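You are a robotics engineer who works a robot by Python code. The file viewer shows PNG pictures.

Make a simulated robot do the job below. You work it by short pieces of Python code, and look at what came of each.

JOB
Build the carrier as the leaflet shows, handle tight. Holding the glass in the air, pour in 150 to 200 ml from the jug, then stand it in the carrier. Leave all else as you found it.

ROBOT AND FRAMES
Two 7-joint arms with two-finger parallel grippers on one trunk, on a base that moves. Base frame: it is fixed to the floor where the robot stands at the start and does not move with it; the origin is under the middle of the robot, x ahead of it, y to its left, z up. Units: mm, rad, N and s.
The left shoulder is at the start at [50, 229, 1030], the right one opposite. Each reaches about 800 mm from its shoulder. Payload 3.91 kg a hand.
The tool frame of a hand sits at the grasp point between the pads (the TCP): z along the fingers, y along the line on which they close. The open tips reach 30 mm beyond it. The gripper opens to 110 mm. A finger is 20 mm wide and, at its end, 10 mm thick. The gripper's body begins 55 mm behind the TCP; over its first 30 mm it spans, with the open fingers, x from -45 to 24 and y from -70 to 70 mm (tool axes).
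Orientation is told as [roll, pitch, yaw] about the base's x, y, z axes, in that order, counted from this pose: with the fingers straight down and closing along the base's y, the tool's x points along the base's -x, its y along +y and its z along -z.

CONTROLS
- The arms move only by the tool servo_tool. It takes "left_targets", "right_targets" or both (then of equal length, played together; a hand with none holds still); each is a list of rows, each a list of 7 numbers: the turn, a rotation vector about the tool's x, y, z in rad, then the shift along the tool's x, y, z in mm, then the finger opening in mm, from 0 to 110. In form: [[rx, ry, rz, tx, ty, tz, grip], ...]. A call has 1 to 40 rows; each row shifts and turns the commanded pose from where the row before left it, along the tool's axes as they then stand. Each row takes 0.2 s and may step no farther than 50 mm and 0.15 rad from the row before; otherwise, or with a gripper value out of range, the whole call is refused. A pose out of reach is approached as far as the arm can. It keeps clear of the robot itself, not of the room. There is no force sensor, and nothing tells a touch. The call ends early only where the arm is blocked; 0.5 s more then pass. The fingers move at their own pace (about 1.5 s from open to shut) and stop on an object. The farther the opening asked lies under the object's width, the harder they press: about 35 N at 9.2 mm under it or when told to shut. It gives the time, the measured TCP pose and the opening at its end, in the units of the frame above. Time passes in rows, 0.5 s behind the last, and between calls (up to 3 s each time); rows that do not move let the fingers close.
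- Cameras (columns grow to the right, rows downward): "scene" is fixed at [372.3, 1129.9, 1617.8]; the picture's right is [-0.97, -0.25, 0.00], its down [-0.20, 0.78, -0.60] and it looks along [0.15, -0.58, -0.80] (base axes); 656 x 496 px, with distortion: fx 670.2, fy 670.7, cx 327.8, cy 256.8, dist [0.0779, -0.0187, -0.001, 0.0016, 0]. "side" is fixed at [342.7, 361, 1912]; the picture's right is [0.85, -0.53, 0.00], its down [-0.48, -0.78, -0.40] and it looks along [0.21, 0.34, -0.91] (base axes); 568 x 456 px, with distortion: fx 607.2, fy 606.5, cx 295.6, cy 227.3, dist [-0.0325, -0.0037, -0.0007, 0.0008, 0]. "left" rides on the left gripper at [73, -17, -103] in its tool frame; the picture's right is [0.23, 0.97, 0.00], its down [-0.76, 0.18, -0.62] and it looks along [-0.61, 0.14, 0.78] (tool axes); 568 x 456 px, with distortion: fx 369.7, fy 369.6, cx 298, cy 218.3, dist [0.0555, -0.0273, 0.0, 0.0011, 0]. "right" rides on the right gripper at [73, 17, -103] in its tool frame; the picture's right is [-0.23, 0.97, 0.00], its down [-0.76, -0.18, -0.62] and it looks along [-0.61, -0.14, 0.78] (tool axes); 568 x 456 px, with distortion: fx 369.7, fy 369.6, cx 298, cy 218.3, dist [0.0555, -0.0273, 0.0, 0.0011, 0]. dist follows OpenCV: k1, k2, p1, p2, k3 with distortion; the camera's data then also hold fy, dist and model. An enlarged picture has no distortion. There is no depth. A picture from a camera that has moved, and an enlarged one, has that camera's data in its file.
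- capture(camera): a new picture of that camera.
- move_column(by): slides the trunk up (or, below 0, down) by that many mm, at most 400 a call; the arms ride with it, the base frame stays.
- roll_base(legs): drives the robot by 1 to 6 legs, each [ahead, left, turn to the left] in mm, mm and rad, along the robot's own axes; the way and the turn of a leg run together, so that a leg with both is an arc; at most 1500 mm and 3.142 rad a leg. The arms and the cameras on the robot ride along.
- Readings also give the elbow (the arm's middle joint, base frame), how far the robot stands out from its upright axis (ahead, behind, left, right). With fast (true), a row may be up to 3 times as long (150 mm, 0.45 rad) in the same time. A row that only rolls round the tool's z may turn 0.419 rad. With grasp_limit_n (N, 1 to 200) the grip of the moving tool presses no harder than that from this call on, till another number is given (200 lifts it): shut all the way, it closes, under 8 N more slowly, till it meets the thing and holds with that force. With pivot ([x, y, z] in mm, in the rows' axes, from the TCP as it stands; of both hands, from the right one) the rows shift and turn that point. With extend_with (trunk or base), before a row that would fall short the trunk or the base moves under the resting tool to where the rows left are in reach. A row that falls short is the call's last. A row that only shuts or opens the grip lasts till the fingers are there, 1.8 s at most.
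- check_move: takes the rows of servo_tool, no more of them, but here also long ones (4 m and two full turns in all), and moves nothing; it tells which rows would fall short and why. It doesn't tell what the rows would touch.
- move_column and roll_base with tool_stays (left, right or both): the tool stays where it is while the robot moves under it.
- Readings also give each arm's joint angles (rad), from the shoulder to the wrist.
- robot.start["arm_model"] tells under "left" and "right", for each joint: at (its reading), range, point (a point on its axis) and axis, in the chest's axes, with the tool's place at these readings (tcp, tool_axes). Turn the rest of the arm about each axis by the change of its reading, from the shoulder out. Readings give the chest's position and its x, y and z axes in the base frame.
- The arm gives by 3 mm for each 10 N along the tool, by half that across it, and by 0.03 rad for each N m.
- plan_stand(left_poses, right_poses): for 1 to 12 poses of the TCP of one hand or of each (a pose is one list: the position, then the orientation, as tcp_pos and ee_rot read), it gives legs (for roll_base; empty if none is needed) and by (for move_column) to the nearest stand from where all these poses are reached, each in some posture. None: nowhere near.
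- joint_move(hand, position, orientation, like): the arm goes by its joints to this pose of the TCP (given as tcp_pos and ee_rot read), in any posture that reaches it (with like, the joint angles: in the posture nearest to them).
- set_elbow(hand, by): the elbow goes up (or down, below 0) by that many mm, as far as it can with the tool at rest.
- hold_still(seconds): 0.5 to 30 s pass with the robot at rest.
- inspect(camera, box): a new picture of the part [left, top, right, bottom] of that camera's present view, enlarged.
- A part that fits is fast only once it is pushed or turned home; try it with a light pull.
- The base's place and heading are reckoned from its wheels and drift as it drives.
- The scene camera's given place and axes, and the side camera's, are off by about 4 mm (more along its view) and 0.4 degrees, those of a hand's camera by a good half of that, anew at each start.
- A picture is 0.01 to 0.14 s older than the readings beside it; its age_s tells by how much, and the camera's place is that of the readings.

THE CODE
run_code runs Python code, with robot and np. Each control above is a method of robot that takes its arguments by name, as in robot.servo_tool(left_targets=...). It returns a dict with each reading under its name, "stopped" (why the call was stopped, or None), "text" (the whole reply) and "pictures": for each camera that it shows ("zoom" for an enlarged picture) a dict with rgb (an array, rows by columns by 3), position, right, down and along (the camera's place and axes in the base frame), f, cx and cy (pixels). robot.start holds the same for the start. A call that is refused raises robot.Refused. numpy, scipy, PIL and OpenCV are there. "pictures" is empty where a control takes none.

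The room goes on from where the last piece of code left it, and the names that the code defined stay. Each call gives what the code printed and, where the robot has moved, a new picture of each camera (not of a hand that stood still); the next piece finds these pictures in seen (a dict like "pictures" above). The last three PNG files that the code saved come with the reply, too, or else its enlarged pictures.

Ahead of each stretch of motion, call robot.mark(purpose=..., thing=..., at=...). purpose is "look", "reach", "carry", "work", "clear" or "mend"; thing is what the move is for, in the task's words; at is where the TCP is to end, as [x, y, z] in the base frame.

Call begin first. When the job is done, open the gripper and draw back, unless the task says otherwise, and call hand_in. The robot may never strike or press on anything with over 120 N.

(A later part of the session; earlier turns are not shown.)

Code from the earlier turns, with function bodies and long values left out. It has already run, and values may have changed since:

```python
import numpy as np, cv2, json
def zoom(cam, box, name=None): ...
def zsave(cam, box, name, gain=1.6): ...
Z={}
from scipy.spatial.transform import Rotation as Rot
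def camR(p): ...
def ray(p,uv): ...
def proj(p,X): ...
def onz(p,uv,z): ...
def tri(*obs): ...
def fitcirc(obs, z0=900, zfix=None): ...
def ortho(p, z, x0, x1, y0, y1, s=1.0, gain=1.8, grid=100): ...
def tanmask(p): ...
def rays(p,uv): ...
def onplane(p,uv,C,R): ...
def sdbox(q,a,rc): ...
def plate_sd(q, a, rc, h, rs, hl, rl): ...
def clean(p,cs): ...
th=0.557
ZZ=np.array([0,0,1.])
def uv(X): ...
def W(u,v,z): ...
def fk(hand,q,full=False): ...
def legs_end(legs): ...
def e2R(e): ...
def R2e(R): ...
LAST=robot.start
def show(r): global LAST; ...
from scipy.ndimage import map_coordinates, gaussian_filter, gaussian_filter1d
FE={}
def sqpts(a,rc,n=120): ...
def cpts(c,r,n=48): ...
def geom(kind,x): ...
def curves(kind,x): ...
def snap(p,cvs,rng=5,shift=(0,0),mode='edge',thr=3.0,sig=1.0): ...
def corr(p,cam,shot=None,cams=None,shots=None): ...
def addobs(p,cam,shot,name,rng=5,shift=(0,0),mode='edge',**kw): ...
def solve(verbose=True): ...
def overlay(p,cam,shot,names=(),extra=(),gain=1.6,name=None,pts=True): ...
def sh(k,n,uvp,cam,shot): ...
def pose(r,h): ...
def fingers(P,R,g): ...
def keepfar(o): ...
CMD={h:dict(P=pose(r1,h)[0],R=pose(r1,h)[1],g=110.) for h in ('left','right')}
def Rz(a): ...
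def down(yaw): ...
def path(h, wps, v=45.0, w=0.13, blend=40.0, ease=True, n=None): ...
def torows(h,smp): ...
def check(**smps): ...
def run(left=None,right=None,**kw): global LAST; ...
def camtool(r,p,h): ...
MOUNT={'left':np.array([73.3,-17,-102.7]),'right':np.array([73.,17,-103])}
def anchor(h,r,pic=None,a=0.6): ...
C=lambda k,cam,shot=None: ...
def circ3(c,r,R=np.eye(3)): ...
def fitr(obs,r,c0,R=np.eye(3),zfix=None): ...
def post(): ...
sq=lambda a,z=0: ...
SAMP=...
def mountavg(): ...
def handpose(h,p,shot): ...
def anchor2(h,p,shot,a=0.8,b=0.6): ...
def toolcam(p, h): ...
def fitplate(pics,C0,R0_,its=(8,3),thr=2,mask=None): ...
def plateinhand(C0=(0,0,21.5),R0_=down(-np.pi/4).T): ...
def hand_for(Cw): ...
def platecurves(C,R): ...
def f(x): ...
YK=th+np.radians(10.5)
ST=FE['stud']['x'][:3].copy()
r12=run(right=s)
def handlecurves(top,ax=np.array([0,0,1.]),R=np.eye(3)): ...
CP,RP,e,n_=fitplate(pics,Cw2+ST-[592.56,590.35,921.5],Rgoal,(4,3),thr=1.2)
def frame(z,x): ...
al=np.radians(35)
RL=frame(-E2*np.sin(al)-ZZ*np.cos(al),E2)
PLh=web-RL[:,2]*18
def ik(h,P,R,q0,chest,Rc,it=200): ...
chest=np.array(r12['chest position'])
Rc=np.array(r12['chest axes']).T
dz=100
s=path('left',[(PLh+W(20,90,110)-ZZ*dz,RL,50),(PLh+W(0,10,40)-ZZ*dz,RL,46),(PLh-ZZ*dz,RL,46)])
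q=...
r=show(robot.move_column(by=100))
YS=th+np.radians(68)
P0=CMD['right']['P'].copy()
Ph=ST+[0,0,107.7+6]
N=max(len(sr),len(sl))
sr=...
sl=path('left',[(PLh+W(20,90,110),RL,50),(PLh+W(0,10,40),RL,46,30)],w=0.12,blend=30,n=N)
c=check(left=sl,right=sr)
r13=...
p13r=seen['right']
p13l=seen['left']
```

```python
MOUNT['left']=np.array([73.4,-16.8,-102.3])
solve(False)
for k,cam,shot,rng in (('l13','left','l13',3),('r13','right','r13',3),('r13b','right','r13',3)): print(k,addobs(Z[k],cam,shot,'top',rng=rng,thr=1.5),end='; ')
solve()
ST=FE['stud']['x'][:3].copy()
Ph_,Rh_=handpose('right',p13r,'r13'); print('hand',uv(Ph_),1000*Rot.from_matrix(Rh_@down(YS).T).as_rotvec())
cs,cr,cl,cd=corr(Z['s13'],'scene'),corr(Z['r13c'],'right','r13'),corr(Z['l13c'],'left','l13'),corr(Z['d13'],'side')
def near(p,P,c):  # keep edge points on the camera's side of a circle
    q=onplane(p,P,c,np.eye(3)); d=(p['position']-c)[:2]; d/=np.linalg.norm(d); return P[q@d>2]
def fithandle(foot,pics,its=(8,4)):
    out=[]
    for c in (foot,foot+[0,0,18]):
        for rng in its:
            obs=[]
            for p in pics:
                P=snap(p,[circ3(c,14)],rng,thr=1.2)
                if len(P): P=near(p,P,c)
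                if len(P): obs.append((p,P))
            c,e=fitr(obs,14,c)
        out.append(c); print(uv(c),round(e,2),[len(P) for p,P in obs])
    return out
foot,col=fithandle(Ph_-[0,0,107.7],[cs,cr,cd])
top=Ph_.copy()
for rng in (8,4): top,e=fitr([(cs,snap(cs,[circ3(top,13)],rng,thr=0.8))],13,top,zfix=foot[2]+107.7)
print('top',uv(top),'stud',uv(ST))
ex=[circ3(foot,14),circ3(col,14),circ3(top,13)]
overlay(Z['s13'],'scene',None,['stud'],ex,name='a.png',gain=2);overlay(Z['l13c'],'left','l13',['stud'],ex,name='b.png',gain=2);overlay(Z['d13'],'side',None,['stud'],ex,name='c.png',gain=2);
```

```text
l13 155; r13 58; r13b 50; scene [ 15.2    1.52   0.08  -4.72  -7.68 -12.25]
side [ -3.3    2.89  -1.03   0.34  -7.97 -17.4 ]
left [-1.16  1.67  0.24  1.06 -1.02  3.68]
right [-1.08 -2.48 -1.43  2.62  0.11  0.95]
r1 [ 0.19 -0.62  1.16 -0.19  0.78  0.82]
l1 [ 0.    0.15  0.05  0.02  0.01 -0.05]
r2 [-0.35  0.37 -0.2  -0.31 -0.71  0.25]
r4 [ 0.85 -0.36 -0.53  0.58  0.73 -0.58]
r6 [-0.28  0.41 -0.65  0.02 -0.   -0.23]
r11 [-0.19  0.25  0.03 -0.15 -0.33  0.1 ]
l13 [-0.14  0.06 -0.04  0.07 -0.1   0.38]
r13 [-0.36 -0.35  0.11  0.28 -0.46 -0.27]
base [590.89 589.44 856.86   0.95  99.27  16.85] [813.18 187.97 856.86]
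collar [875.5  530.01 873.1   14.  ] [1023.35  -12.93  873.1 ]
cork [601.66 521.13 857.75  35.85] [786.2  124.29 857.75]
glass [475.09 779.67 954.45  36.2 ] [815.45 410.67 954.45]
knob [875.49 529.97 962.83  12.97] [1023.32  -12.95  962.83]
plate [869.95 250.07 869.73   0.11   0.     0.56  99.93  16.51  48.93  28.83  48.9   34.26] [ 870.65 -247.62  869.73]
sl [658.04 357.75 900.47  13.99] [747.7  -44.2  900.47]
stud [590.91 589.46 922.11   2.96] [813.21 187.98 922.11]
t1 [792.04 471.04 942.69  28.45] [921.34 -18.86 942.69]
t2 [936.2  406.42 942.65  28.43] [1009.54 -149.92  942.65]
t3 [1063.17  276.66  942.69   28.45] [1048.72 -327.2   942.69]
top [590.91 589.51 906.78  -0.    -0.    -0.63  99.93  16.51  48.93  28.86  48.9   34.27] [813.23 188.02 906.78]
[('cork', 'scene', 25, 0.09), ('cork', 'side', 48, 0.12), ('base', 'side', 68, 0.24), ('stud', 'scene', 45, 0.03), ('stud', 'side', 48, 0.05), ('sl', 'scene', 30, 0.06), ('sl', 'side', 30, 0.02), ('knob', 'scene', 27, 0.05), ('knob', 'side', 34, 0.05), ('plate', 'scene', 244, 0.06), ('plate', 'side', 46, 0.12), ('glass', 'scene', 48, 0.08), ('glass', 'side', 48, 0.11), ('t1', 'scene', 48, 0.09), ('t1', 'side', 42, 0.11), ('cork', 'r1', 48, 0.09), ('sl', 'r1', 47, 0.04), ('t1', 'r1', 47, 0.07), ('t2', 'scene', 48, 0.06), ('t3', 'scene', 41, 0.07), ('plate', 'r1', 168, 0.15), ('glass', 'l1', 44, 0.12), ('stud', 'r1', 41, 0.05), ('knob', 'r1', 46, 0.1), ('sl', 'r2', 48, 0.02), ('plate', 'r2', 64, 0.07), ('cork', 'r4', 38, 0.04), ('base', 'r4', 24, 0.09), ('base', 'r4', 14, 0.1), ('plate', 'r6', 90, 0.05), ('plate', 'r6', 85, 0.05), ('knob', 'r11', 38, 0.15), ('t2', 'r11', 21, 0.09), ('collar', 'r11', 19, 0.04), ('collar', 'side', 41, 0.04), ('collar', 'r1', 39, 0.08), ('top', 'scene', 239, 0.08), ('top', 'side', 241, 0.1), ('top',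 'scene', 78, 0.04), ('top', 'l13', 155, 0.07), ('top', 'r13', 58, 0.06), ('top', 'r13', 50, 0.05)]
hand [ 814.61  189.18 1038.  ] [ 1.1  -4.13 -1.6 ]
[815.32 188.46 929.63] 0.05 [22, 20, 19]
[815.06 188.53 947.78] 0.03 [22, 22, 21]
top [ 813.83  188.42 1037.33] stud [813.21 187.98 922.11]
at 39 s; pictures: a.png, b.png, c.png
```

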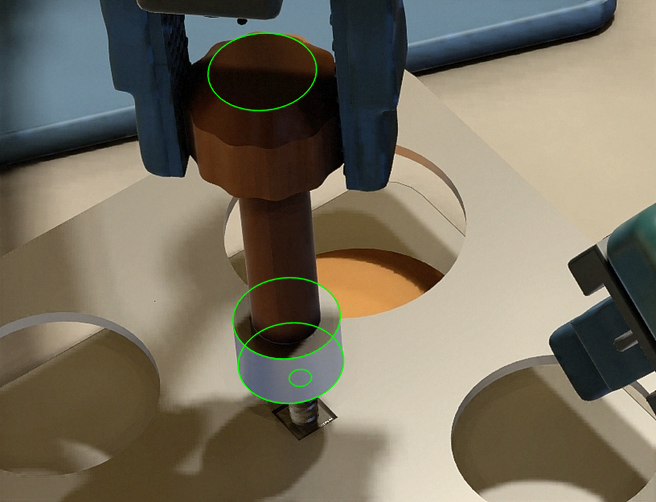

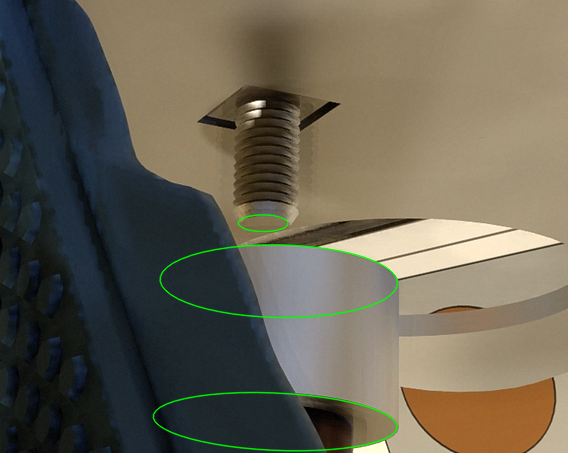

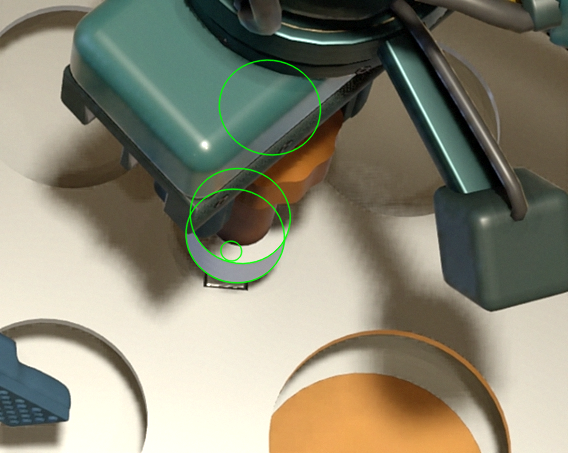

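```python
anchor2('left',p13l,'l13'); anchor2('right',p13r,'r13',1,1)
# handle frame in the right tool frame
def setgrip(foot,top):
    global HF,HR
    P,R=CMD['right']['P'],CMD['right']['R']; a=(top-foot)/np.linalg.norm(top-foot)
    Q=Rot.from_rotvec(np.cross(a,ZZ)).as_matrix()   # turns the handle upright
    HR=Q@R; HF=Q@(P-foot)       # hand pose relative to the upright handle's foot
def hpose(foot,dpsi=0.): return np.array(foot)+Rz(dpsi)@HF, Rz(dpsi)@HR
setgrip(foot,top)
t=FE['top']['x']; CP=t[:3].copy(); byaw=t[5]+np.pi/2; E1=Rz(byaw)[:,0];E2=Rz(byaw)[:,1]
RL=frame(-E2*np.sin(al)-ZZ*np.cos(al),E2); web=CP-88*E1+49*E2-3*ZZ; PLh=web-RL[:,2]*17
robot.mark(purpose='reach',thing='top plate, to steady the carrier',at=[float(x) for x in PLh])
sl=path('left',[(PLh+[0,0,18],RL,44,16),(PLh,RL,42,12)],blend=5); sl+=[(PLh,RL,14.)]*3
sr=path('right',[hpose(ST+[0,0,3])+(None,2)],n=len(sl)-3)
r14=run(left=sl,right=sr)
Z['l14']=zsave('left',[180,60,568,290],'a.png',2);Z['s14']=zsave('scene',[215,140,365,270],'b.png',2.2)
```

```text
left uv [709.82 210.59 918.5 ] rot [-0.001, -0.611, -0.627] grip 20.8 meas-cmd(uv) [0.18 0.99 0.79] mrad [-0.74  0.37  3.01] q [0.197, 0.976, -0.778, 2.354, 0.901, -1.047, -0.171] elb [ 502.48  562.25 1061.8 ]
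right uv [ 814.57  186.59 1031.3 ] rot [0.015, 0.003, 1.742] grip 38.7 meas-cmd(uv) [ 0.56 -2.16 -2.18] mrad [ 1.06  6.86 -0.28] q [1.564, -0.038, -1.627, 1.429, -1.555, 1.513, -2.847] elb [ 769.15 -108.98 1239.1 ]
clock 41.9 chest [303.5, 286.7, 1242.3] rows 8
at 42 s; pictures: scene, right, left, side, a.png, b.png
```

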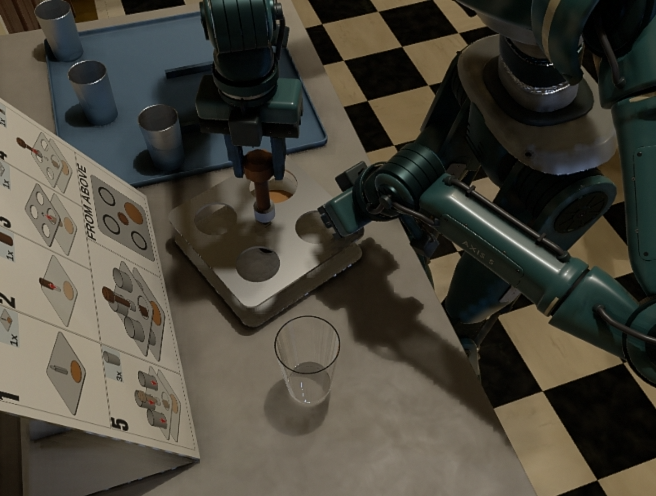

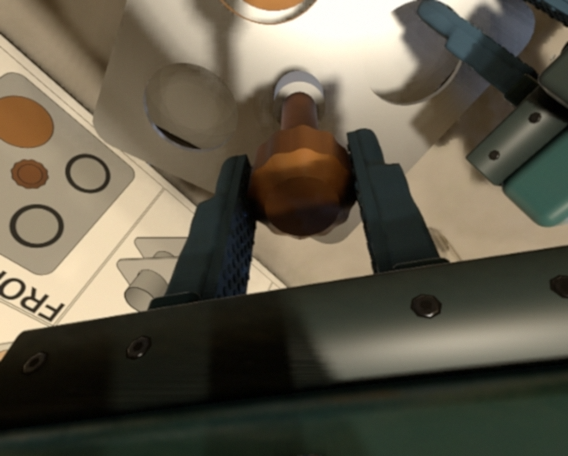

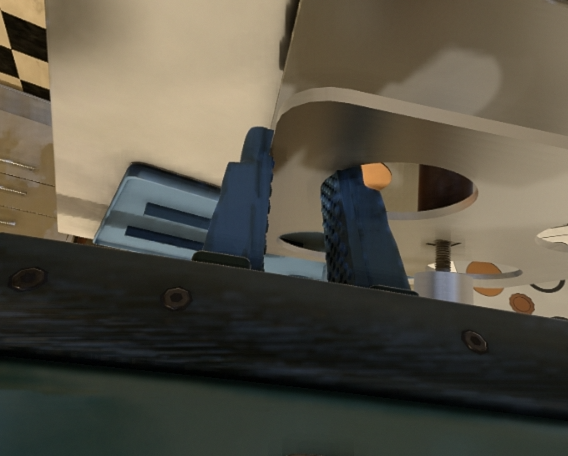

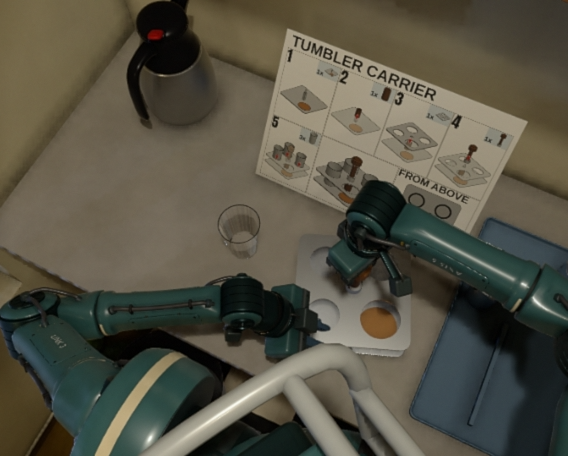

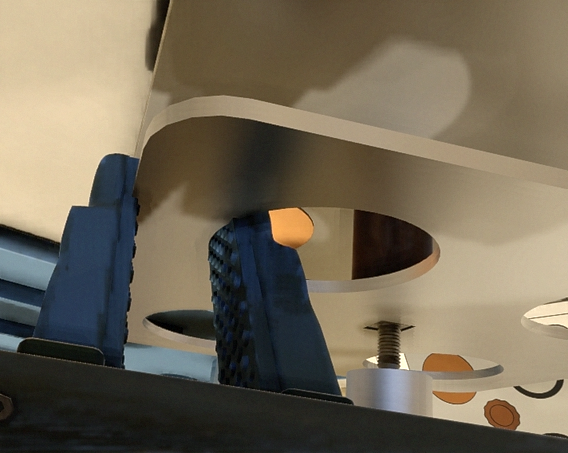

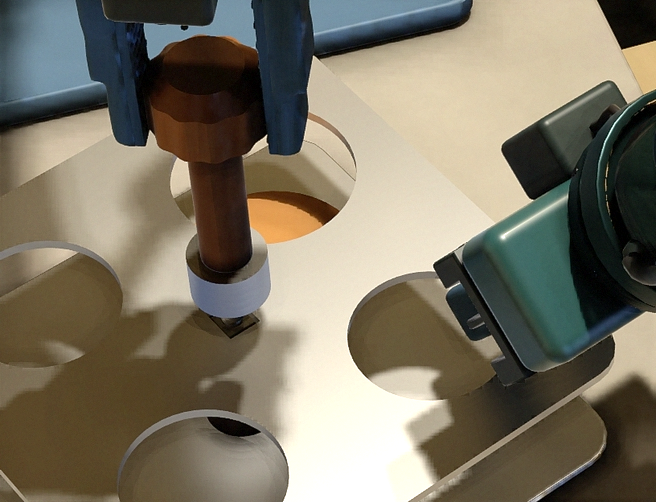

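```python
def measure(footguess,show_=True):
    global CPn,RPn
    a=zoom('scene',[160,145,375,320]);b=zoom('side',[280,222,425,360]);c=zoom('scene',[215,140,325,240]);d=zoom('side',[315,245,410,320])
    CPn,RPn,e,n_=fitplate([corr(a,'scene'),corr(b,'side'),corr(c,'scene'),corr(d,'side')],CPn,RPn,(5,3),thr=1.5)
    print('plate',uv(CPn),'yaw',round(Rot.from_matrix(RPn).as_euler('xyz')[2]+np.pi/2,4),'tilt',1000*Rot.from_matrix(RPn).as_euler('xyz')[:2],round(e,2))
    cs,cd=corr(c,'scene'),corr(d,'side')
    foot,col=fithandle(np.array(footguess),[cs,cd],(10,4))
    top=foot+[0,0,107.7]
    for rng in (8,4):
        P=snap(cs,[circ3(top,13)],rng,thr=0.8)
        if len(P)>10: top,e=fitr([(cs,P)],13,top,zfix=foot[2]+107.7)
    print('top',uv(top),round(e,2))
    if show_:
        ex=[circ3(foot,14),circ3(col,14),circ3(top,13)]+platecurves(CPn,RPn)
        overlay(c,'scene',None,[],ex,name='a.png',gain=2);overlay(d,'side',None,[],ex,name='b.png',gain=1.6)
    return foot,col,top
CPn=CP.copy();RPn=Rot.from_euler('xyz',t[3:6]).as_matrix()
foot,col,top=measure(ST+[0,0,2])
Z['l14c']=zsave('left',[395,220,490,310],'c.png',2.2)
```

```text
plate [812.69 188.31 906.89] yaw 0.952 tilt [-1.2  -9.77] 0.12
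[812.74 188.26 924.27] 0.08 [22, 22]
[812.78 188.35 942.55] 0.03 [21, 20]
top [ 813.08  187.66 1031.97] 0.06
at 42 s; pictures: a.png, b.png, c.png
```

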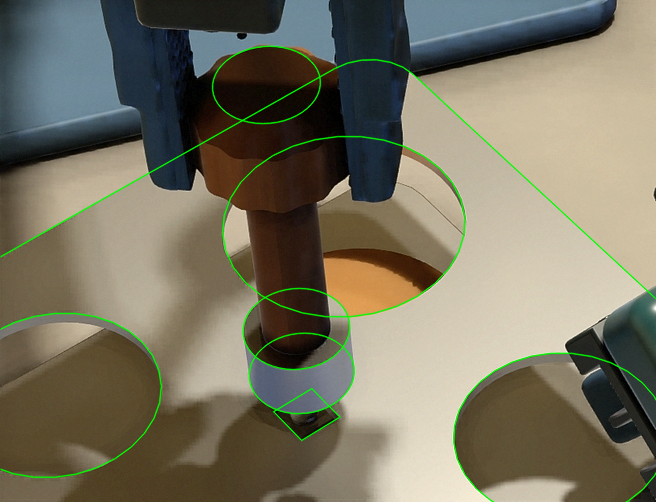

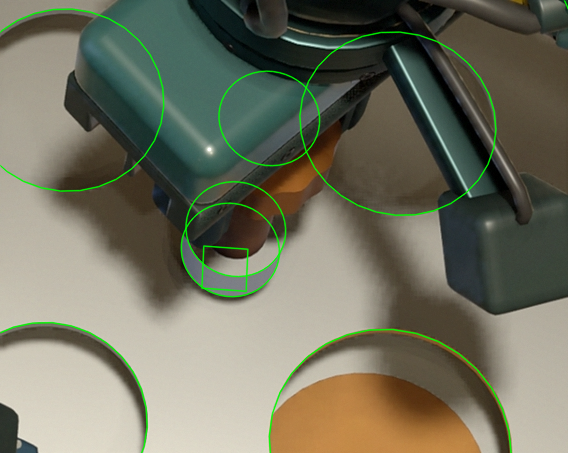

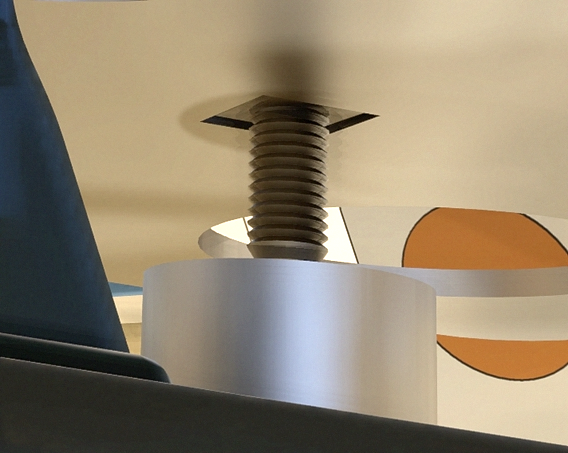

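```python
setgrip(foot,top); AX=0.5*(CPn+ST); 
def fz(z): return np.array([AX[0],AX[1],z])
robot.mark(purpose='work',thing='handle, screw it onto the stud',at=[float(AX[0]),float(AX[1]),1015.])
sr=path('right',[hpose(fz(918.5))+(None,2)])
r15=run(right=sr)
foot,col,top=measure(fz(921))
Z['l15c']=zsave('left',[395,220,490,310],'c.png',2.2)
```

```text
right uv [ 814.75  187.65 1027.1 ] rot [0.005, 0.009, 1.742] grip 38.7 meas-cmd(uv) [ 0.89 -1.58 -0.61] mrad [-0.15  1.65 -0.23] q [1.559, -0.049, -1.637, 1.422, -1.566, 1.511, -2.843] elb [ 768.07 -108.07 1236.8 ]
clock 43.2 chest [303.6, 286.6, 1242.3] rows 5
plate [812.65 188.34 906.87] yaw 0.9497 tilt [-0.82 -9.64] 0.13
[812.95 187.28 917.92] 0.09 [22, 22]
[813.18 187.96 936.88] 0.05 [21, 22]
top [ 812.87  187.48 1025.62] 0.08
at 43 s; pictures: scene, right, side, a.png, b.png, c.png
```

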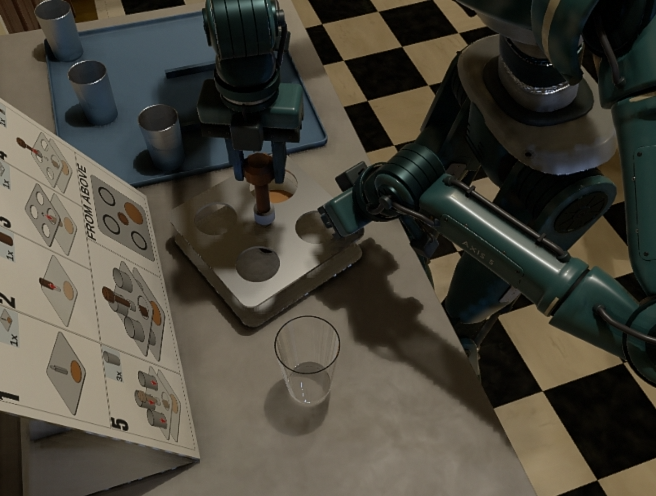

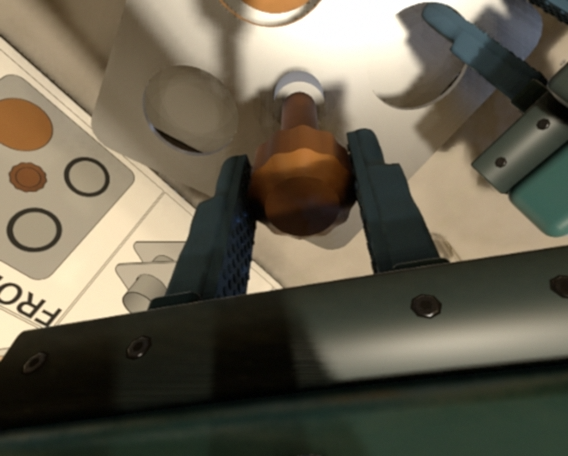

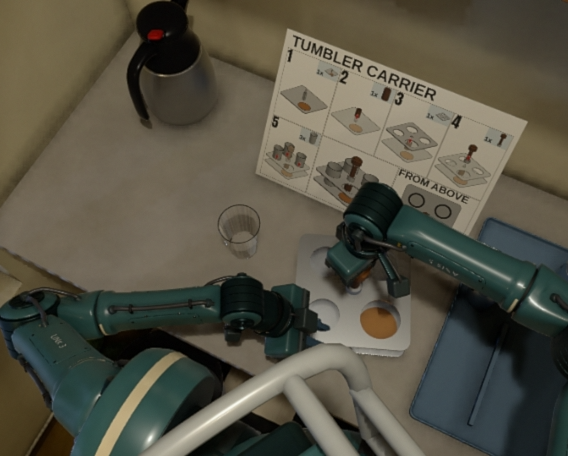

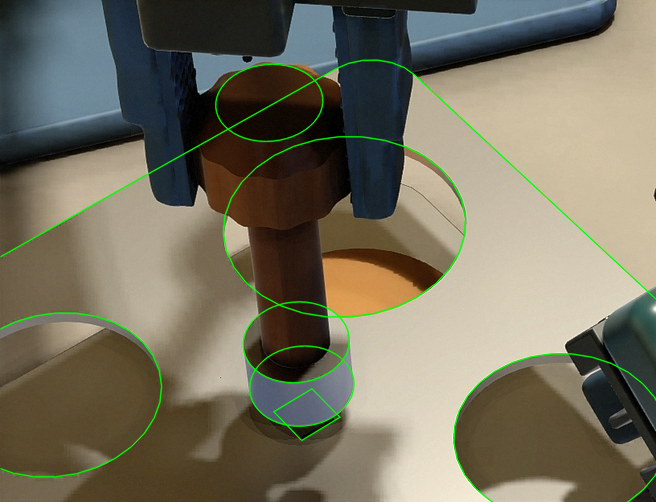

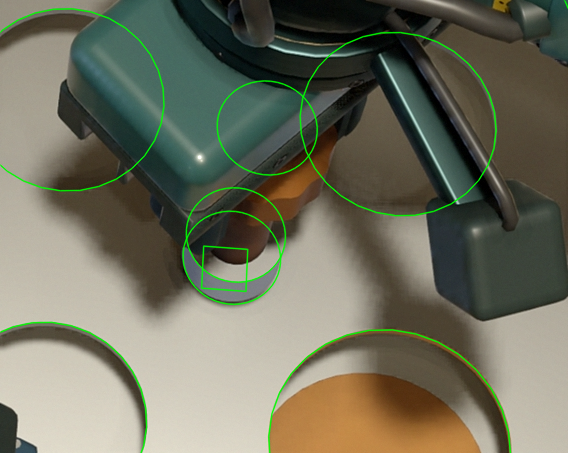

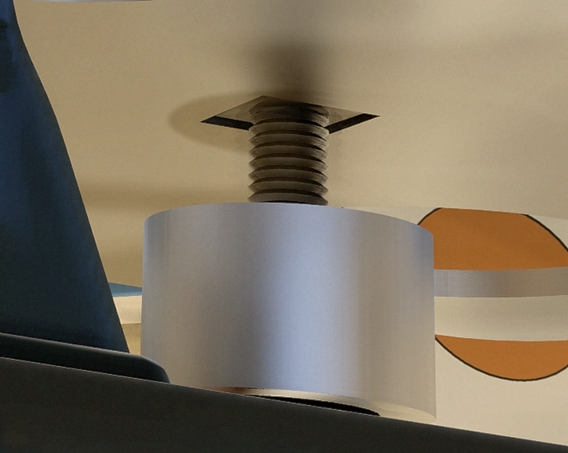

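```python
LC=None
def gauge(zg,name='c.png'):
    # height of the collar's foot, from the left camera (that hand stands still)
    global LC
    p=zoom('left',[395,220,490,310])
    if LC is None: LC=corr(p,'left')
    q=dict(LC); q['rgb']=p['rgb']
    g=gaussian_filter(p['rgb'].astype(float),(0.8,2,0))
    zs=np.arange(zg-5,zg+5,0.02); d=(q['position']-AX)[:2]; a0=np.arctan2(d[1],d[0]); an=a0+np.linspace(-0.9,0.9,25); sc=[]
    for z in zs:
        px=proj(q,np.c_[AX[0]+14*np.cos(an),AX[1]+14*np.sin(an),np.full(25,z)])
        f=lambda o: np.stack([map_coordinates(g[...,c],[px[:,1]+o,px[:,0]],order=1) for c in range(3)],1)
        dd=f(1.5)-f(-1.5); sc.append(np.mean(dd[:,2]-0.3*dd[:,0]))
    z=zs[np.argmax(sc)]
    if name: overlay(q,None,None,[],[circ3(fz(z),14)],name=name,gain=2.2)
    return z
g0=gauge(918.5); print('gauge',g0)
sr=path('right',[hpose(fz(912.5))+(None,2)])
r16=run(right=sr)
print('gauge',gauge(g0-3)-g0)
```

```text
gauge 918.7799999999952
right uv [ 813.64  188.7  1020.6 ] rot [0.005, 0.009, 1.742] grip 38.7 meas-cmd(uv) [-0.22 -0.54 -1.11] mrad [-0.15  1.65 -0.23] q [1.548, -0.051, -1.646, 1.419, -1.573, 1.501, -2.843] elb [ 768.97 -107.57 1234.6 ]
clock 44.4 chest [303.6, 286.6, 1242.3] rows 5
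gauge -6.240000000001601
at 44 s; pictures: scene, right, side, c.png
```

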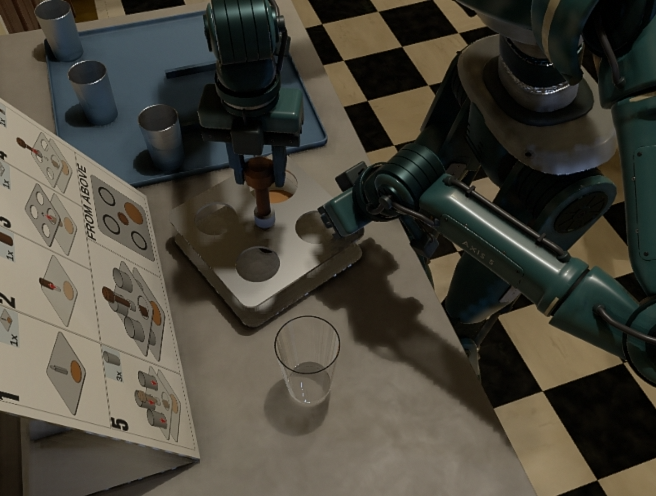

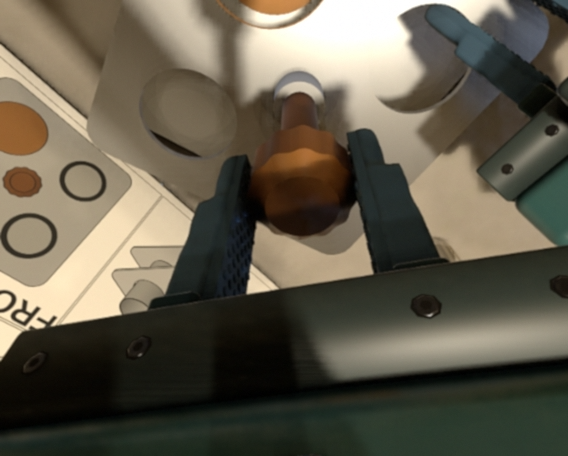

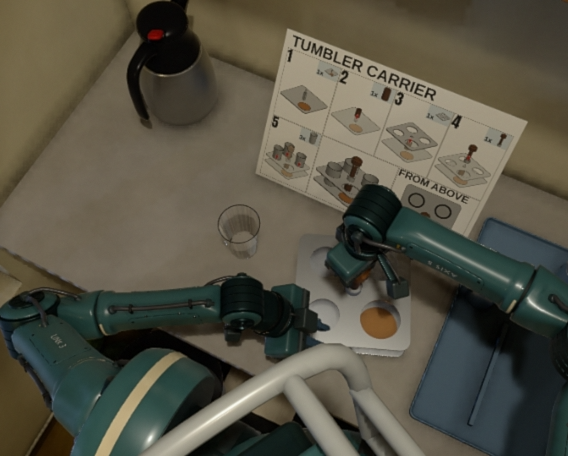

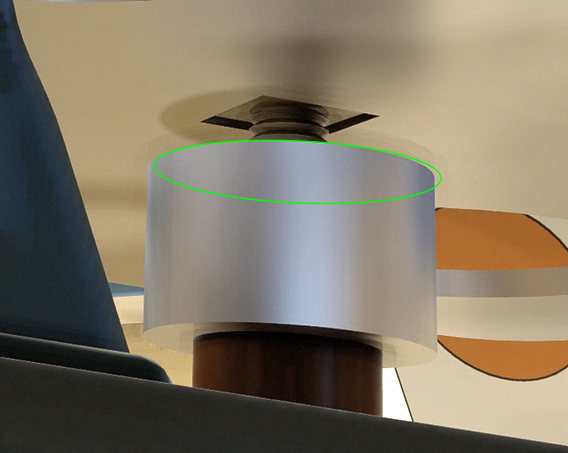

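```python
sr=path('right',[hpose(fz(908.0))+(None,2)])
r17=run(right=sr)
print('gauge',gauge(910))
```

```text
right uv [ 813.5   187.72 1017.3 ] rot [0.005, 0.008, 1.742] grip 38.7 meas-cmd(uv) [-0.36 -1.51  0.09] mrad [ 0.84  1.82 -0.23] q [1.545, -0.049, -1.649, 1.421, -1.578, 1.497, -2.843] elb [ 768.51 -107.17 1232.1 ]
clock 45.5 chest [303.4, 286.3, 1242.4] rows 4
gauge 910.3599999999951
at 46 s; pictures: scene, side, c.png
```

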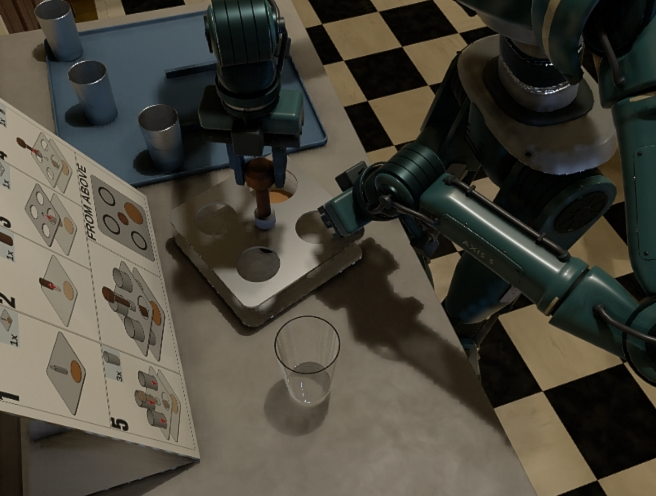

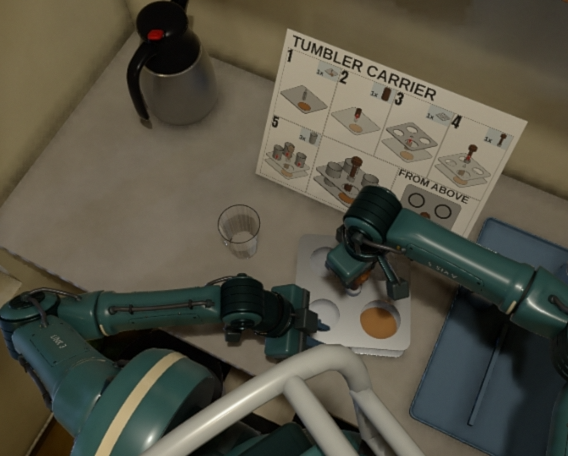

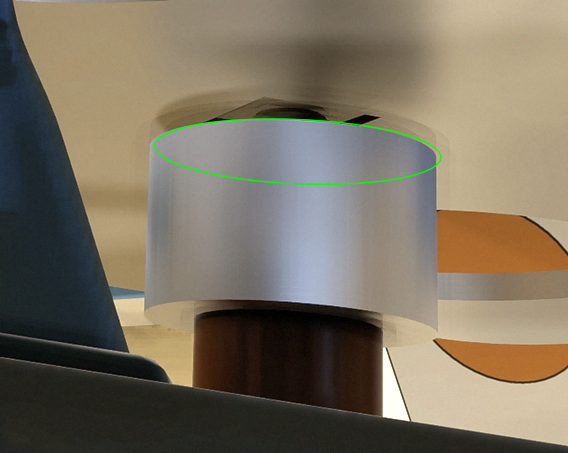

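```python
def turn(psi0,psi1,z0,z1,step=0.147):
    a=abs(psi1-psi0); N=int(np.ceil(a/step+1)); out=[]
    inc=np.ones(N); inc[0]=inc[-1]=0.5; inc=np.cumsum(inc)/inc.sum()
    for f in inc: out.append(hpose(fz(z0+(z1-z0)*f),psi0+(psi1-psi0)*f)+(CMD['right']['g'],))
    return out
sr=turn(0,-2.85,908.0,907.5)
c=check(right=turn(0,-5.7,908.0,907.0)[:40])
r18=run(right=sr)
print('gauge',gauge(910))
```

```text
check: every row is in reach
right uv [ 813.35  188.05 1017.6 ] rot [0.007, 0.014, -1.11] grip 38.7 meas-cmd(uv) [0.97 1.21 0.89] mrad [ 5.98 -1.1  -2.26] q [1.534, -0.033, -1.641, 1.449, -1.606, 1.485, 0.021] elb [ 767.11 -113.95 1230.1 ]
clock 50.2 chest [304.3, 287.2, 1241.7] rows 21
gauge 909.8399999999956
at 50 s; pictures: scene, right, side, c.png
```

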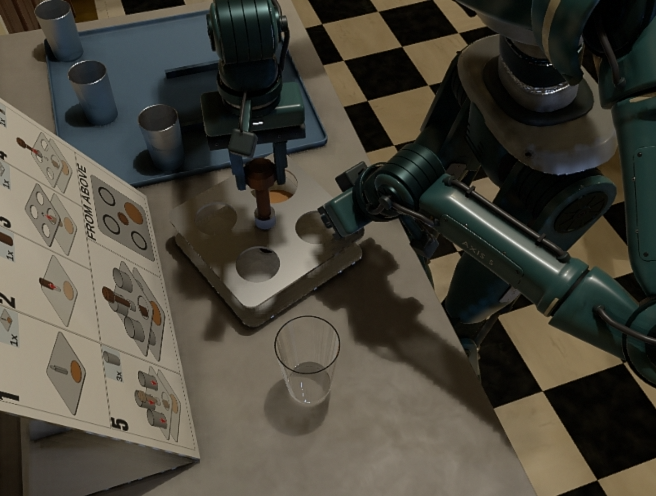

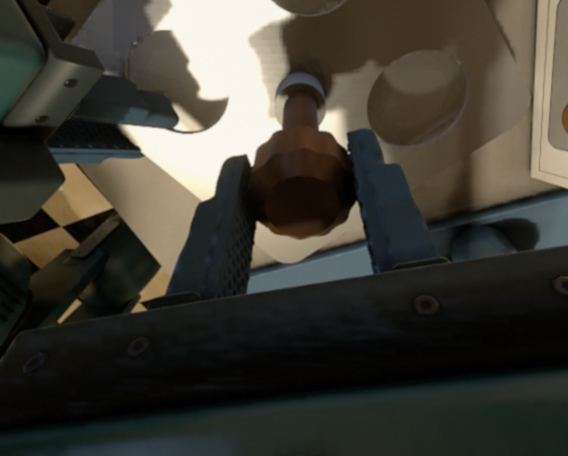

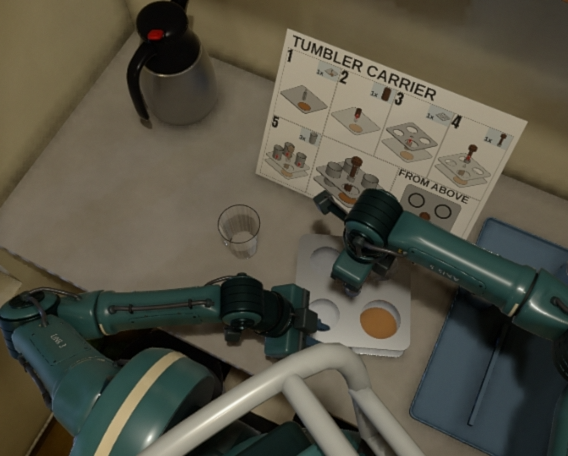

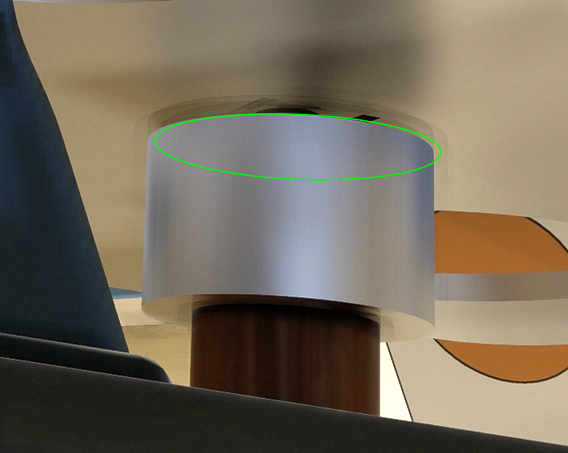

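```python
sr=turn(-2.85,-5.72,907.5,907.2)
r19=run(right=sr)
print('gauge',gauge(909))
Z['r19']=zsave('right',[220,35,385,260],'a.png',2.5)
```

```text
right uv [ 812.96  188.18 1015.4 ] rot [0.006, 0.014, 2.306] grip 38.7 meas-cmd(uv) [-0.17 -1.38 -1.01] mrad [-5.38 -1.29  0.57] q [1.553, -0.054, -1.656, 1.422, -1.574, 1.501, 2.882] elb [ 769.07 -106.46 1231.3 ]
clock 54.7 chest [302.9, 286.1, 1237.7] rows 21
gauge 909.2999999999952
at 55 s; pictures: scene, right, side, c.png, a.png
```

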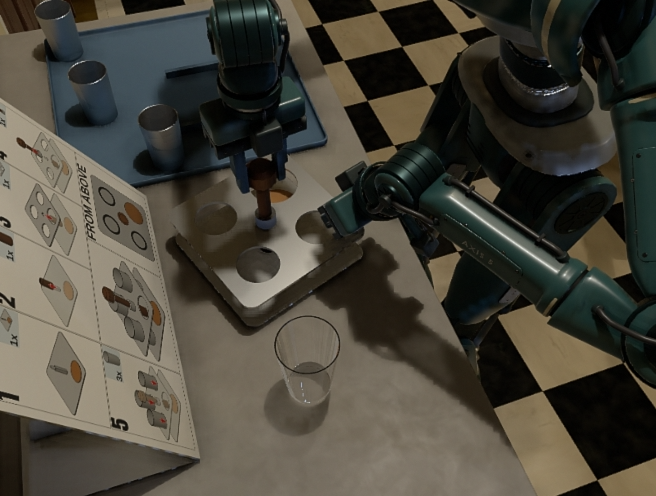

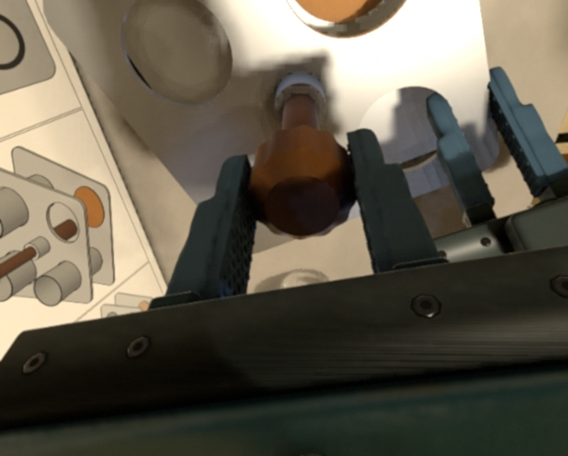

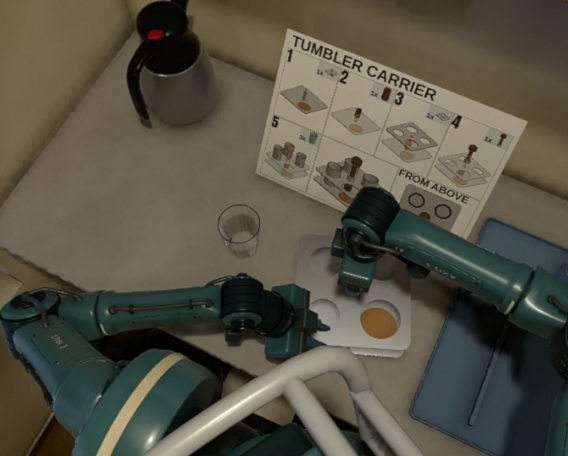

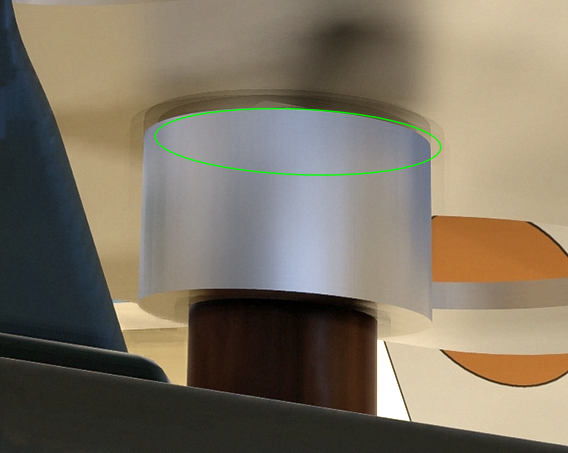

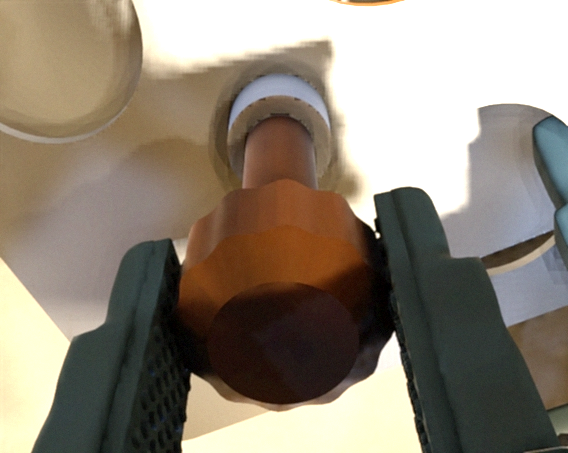

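```python
def rollsteps(h,total,step,g=None):
    # pure rolls about the tool's own z; total>0 = clockwise seen from above
    N=int(np.ceil(abs(total)/step+1)); inc=np.ones(N); inc[0]=inc[-1]=0.5; inc=np.cumsum(inc)/inc.sum()*total
    return inc
def roll_rows(P,R,total,step,g): return [(P,R@Rz(a),g) for a in rollsteps('right',total,step)]
_torows=torows
def torows(h,smp):
    rows=_torows(h,smp)
    return [[0. if abs(x)<1e-9 else x for x in r] for r in rows]
yawnow=R2e(CMD['right']['R'])[2]
Pk=fz(909.3+107.7)+W(0,0.6,0.3); Rk=down(yawnow)
sr=[(CMD['right']['P'],CMD['right']['R'],56.),(Pk,Rk,56.)]+roll_rows(Pk,Rk,-11*np.pi/6,0.38,56.)
c=check(right=sr)
r20=run(right=sr)
print('gauge',gauge(909))
def knobtool(name='a.png'):
    p=zoom('right',[220,35,385,260]); tc=toolcam(p,'right'); Rf=np.eye(3); c=np.array([0,0,0.])
    for rng in (10,4):
        P=snap(tc,[circ3(c,13)],rng,thr=0.6); c,e=fitr([(tc,P)],13,c)
    k=np.array([c[0],c[1],c[2]+89.7])
    for rng in (8,4):
        P=snap(tc,[circ3(k,14)],rng,thr=2); P=P[P[:,1]<150]; k,e2=fitr([(tc,P)],14,k,zfix=c[2]+89.7)
    print('knob top in tool',c,round(e,2),'collar',k,round(e2,2))
    if name: overlay(tc,None,None,[],[circ3(c,13),circ3(k,14)],name=name,gain=2.5)
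    return c,k
knobtool();
```

```text
check: every row is in reach
right uv [ 812.34  187.74 1016.3 ] rot [0.001, 0.0, 1.789] grip 55.5 meas-cmd(uv) [-0.61 -1.   -1.  ] mrad [-0.21  0.98  7.19] q [1.555, -0.042, -1.656, 1.442, -1.574, 1.484, -2.878] elb [ 770.19 -109.39 1233.1 ]
clock 59.1 chest [302.9, 286.6, 1237.7] rows 19
gauge 909.3399999999951
knob top in tool [ 0.15 -0.53  0.96] 0.05 collar [ 0.41 -0.55 90.66] 0.04
at 59 s; pictures: scene, right, side, c.png, a.png
```

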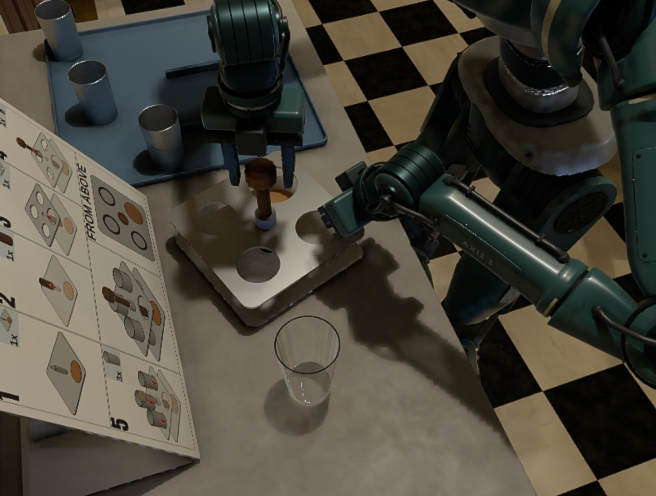

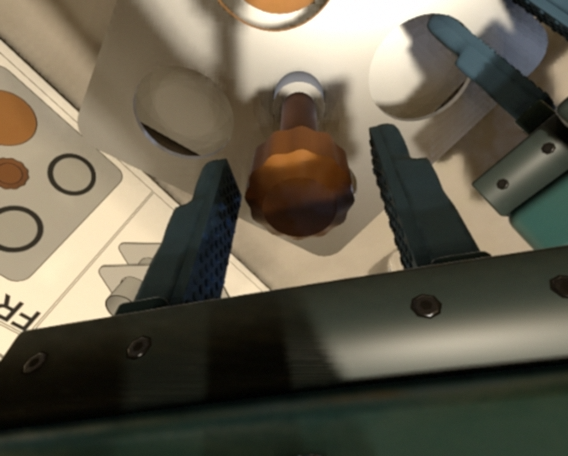

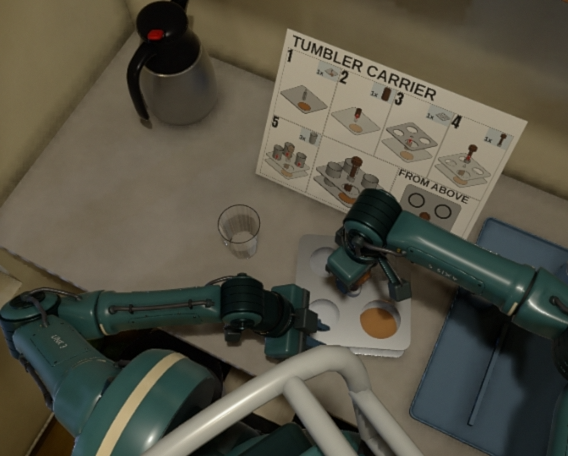

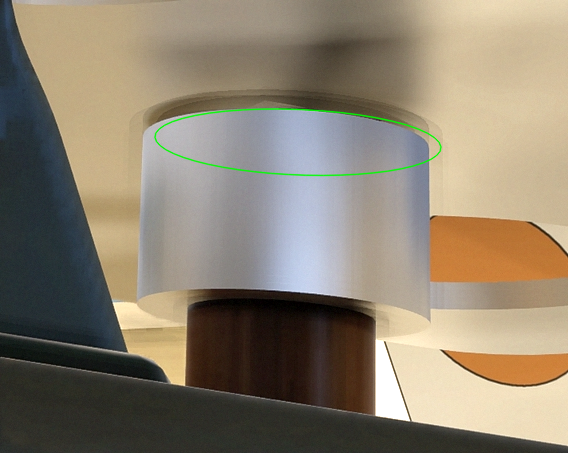

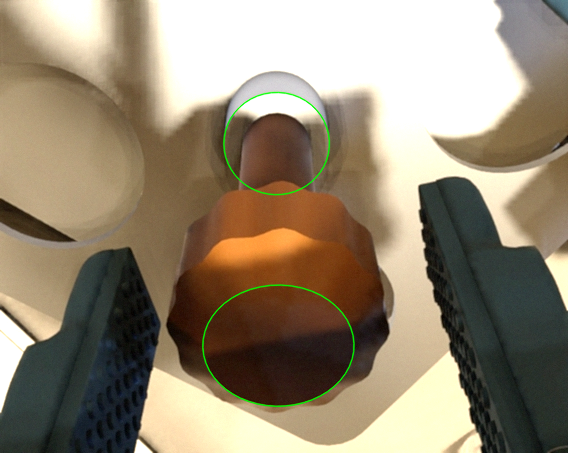

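```python
def stroke(total=11*np.pi/6,step=0.3,push=1.0,grip=True):
    P,R=CMD['right']['P'],CMD['right']['R']; P2=P-[0,0,push]
    s=([(P,R,25.),(P2,R,25.)] if grip else [])
    return s+roll_rows(P2 if grip else P,R,total,step,25.)
def windback(total=11*np.pi/6):
    P,R=CMD['right']['P'],CMD['right']['R']
    return [(P,R,56.)]+roll_rows(P,R,-total,0.38,56.)
r21=run(right=stroke())
print('gauge',gauge(908.5)); knobtool();
```

```text
right uv [ 813.93  187.46 1016.4 ] rot [-0.001, 0.002, 2.307] grip 38.7 meas-cmd(uv) [ 0.98 -1.29  0.1 ] mrad [-0.81 -2.08  1.6 ] q [1.536, -0.04, -1.637, 1.438, -1.597, 1.503, 2.885] elb [ 770.85 -110.98 1230.1 ]
clock 64.5 chest [303.1, 286.6, 1237.7] rows 23
gauge 908.1799999999957
knob top in tool [0.32 0.37 0.74] 0.04 collar [ 0.21  0.36 90.44] 0.06
at 65 s; pictures: scene, right, side, c.png, a.png
```

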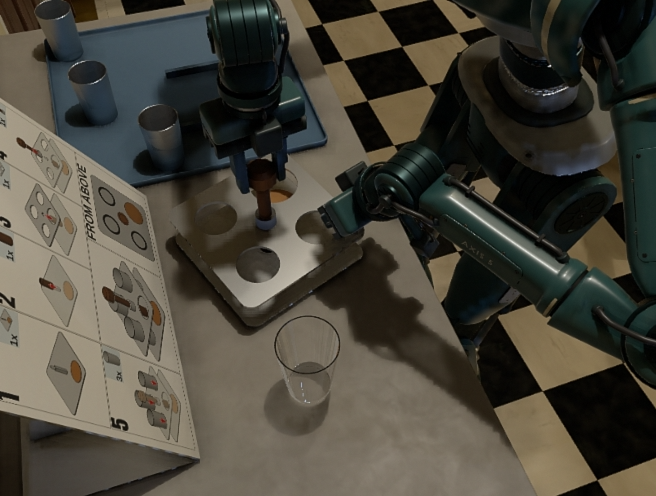

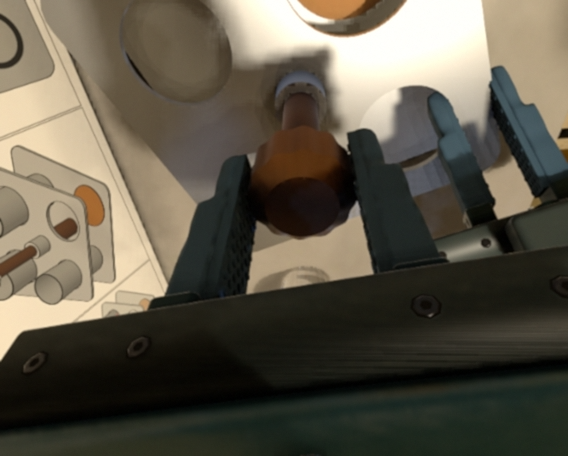

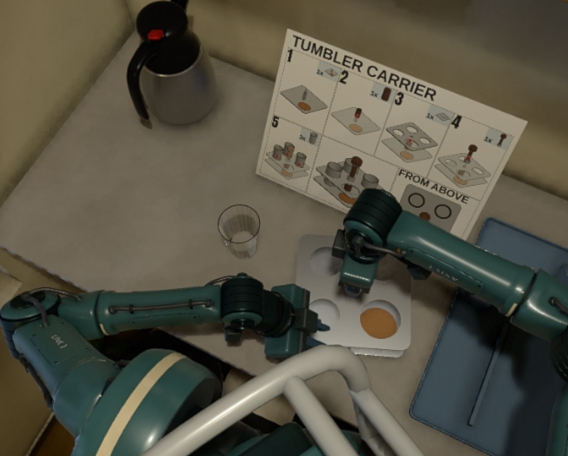

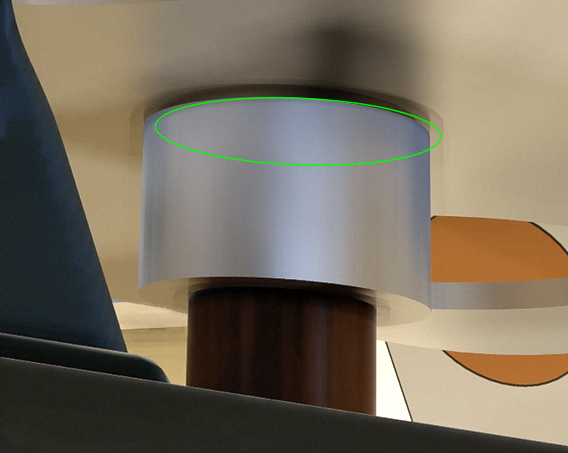

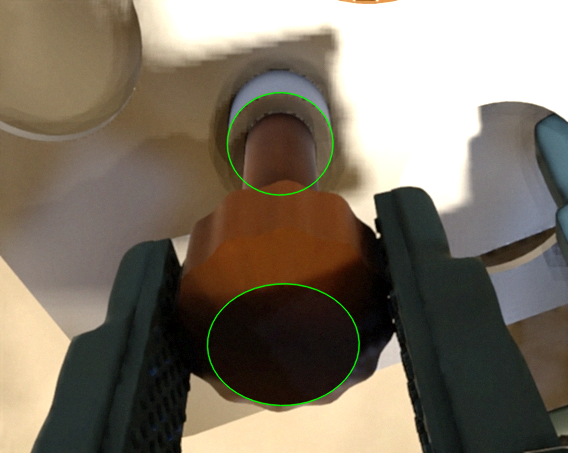

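```python
def knobphase(p=None):
    # angle of the knob's crests about the tool axis (degrees, modulo 30), from the right camera
    p=p or zoom('right',[220,35,385,260]); tc=toolcam(p,'right'); g=gaussian_filter(np.sqrt(p['rgb'].astype(float)/255)*255,(0.8,0.8,0))
    an=np.radians(np.arange(-50,50.1,1)); rs=np.arange(17,22,0.05); prof=[]
    for a in an:
        px=proj(tc,np.c_[0.3+rs*np.cos(a),0.3+rs*np.sin(a),np.full(len(rs),24.8)])
        pr=np.stack([map_coordinates(g[...,c],[px[:,1],px[:,0]],order=1) for c in range(3)],1)
        d=np.linalg.norm(gaussian_filter1d(pr,3,axis=0,order=1),axis=1); prof.append(rs[np.argmax(d)])
    prof=np.array(prof); m=np.abs(prof-np.median(prof))<1.2
    A=np.c_[np.ones(len(an)),an,an**2,np.cos(12*an),np.sin(12*an)]; c=np.linalg.lstsq(A[m],prof[m],rcond=None)[0]
    return round(np.degrees(np.arctan2(c[4],c[3])/12),1),round(np.hypot(c[3],c[4]),2)
print('phase',knobphase())
s=windback(); r22=run(right=s)
print('phase',knobphase())
r23=run(right=stroke(4.2))
print('gauge',gauge(907.5),'phase',knobphase()); knobtool();
```

```text
phase (np.float64(-13.8), np.float64(0.51))
right uv [ 811.25  188.07 1015.2 ] rot [0.001, 0.004, 1.786] grip 55.7 meas-cmd(uv) [-1.7  -0.67 -1.1 ] mrad [-4.12  0.13  4.19] q [1.552, -0.045, -1.656, 1.436, -1.578, 1.487, -2.873] elb [ 767.62 -106.14 1230.8 ]
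clock 69.0 chest [302.8, 286.6, 1237.7] rows 18
phase (np.float64(12.7), np.float64(0.49))
right uv [ 814.4   188.22 1013.7 ] rot [0.002, 0.001, -2.416] grip 38.7 meas-cmd(uv) [ 1.45 -0.52 -1.6 ] mrad [-0.83 -2.07  2.19] q [1.538, -0.042, -1.642, 1.436, -1.597, 1.496, 1.325] elb [ 769.99 -109.15 1224.9 ]
clock 73.6 chest [302.9, 286.5, 1240.4] rows 18
gauge 907.7199999999953 phase (np.float64(-13.7), np.float64(0.47))
knob top in tool [ 3.91  1.04 -5.11] 0.19 collar [ 2.29  0.87 84.59] 0.16
at 74 s; pictures: scene, right, side, c.png, a.png
```

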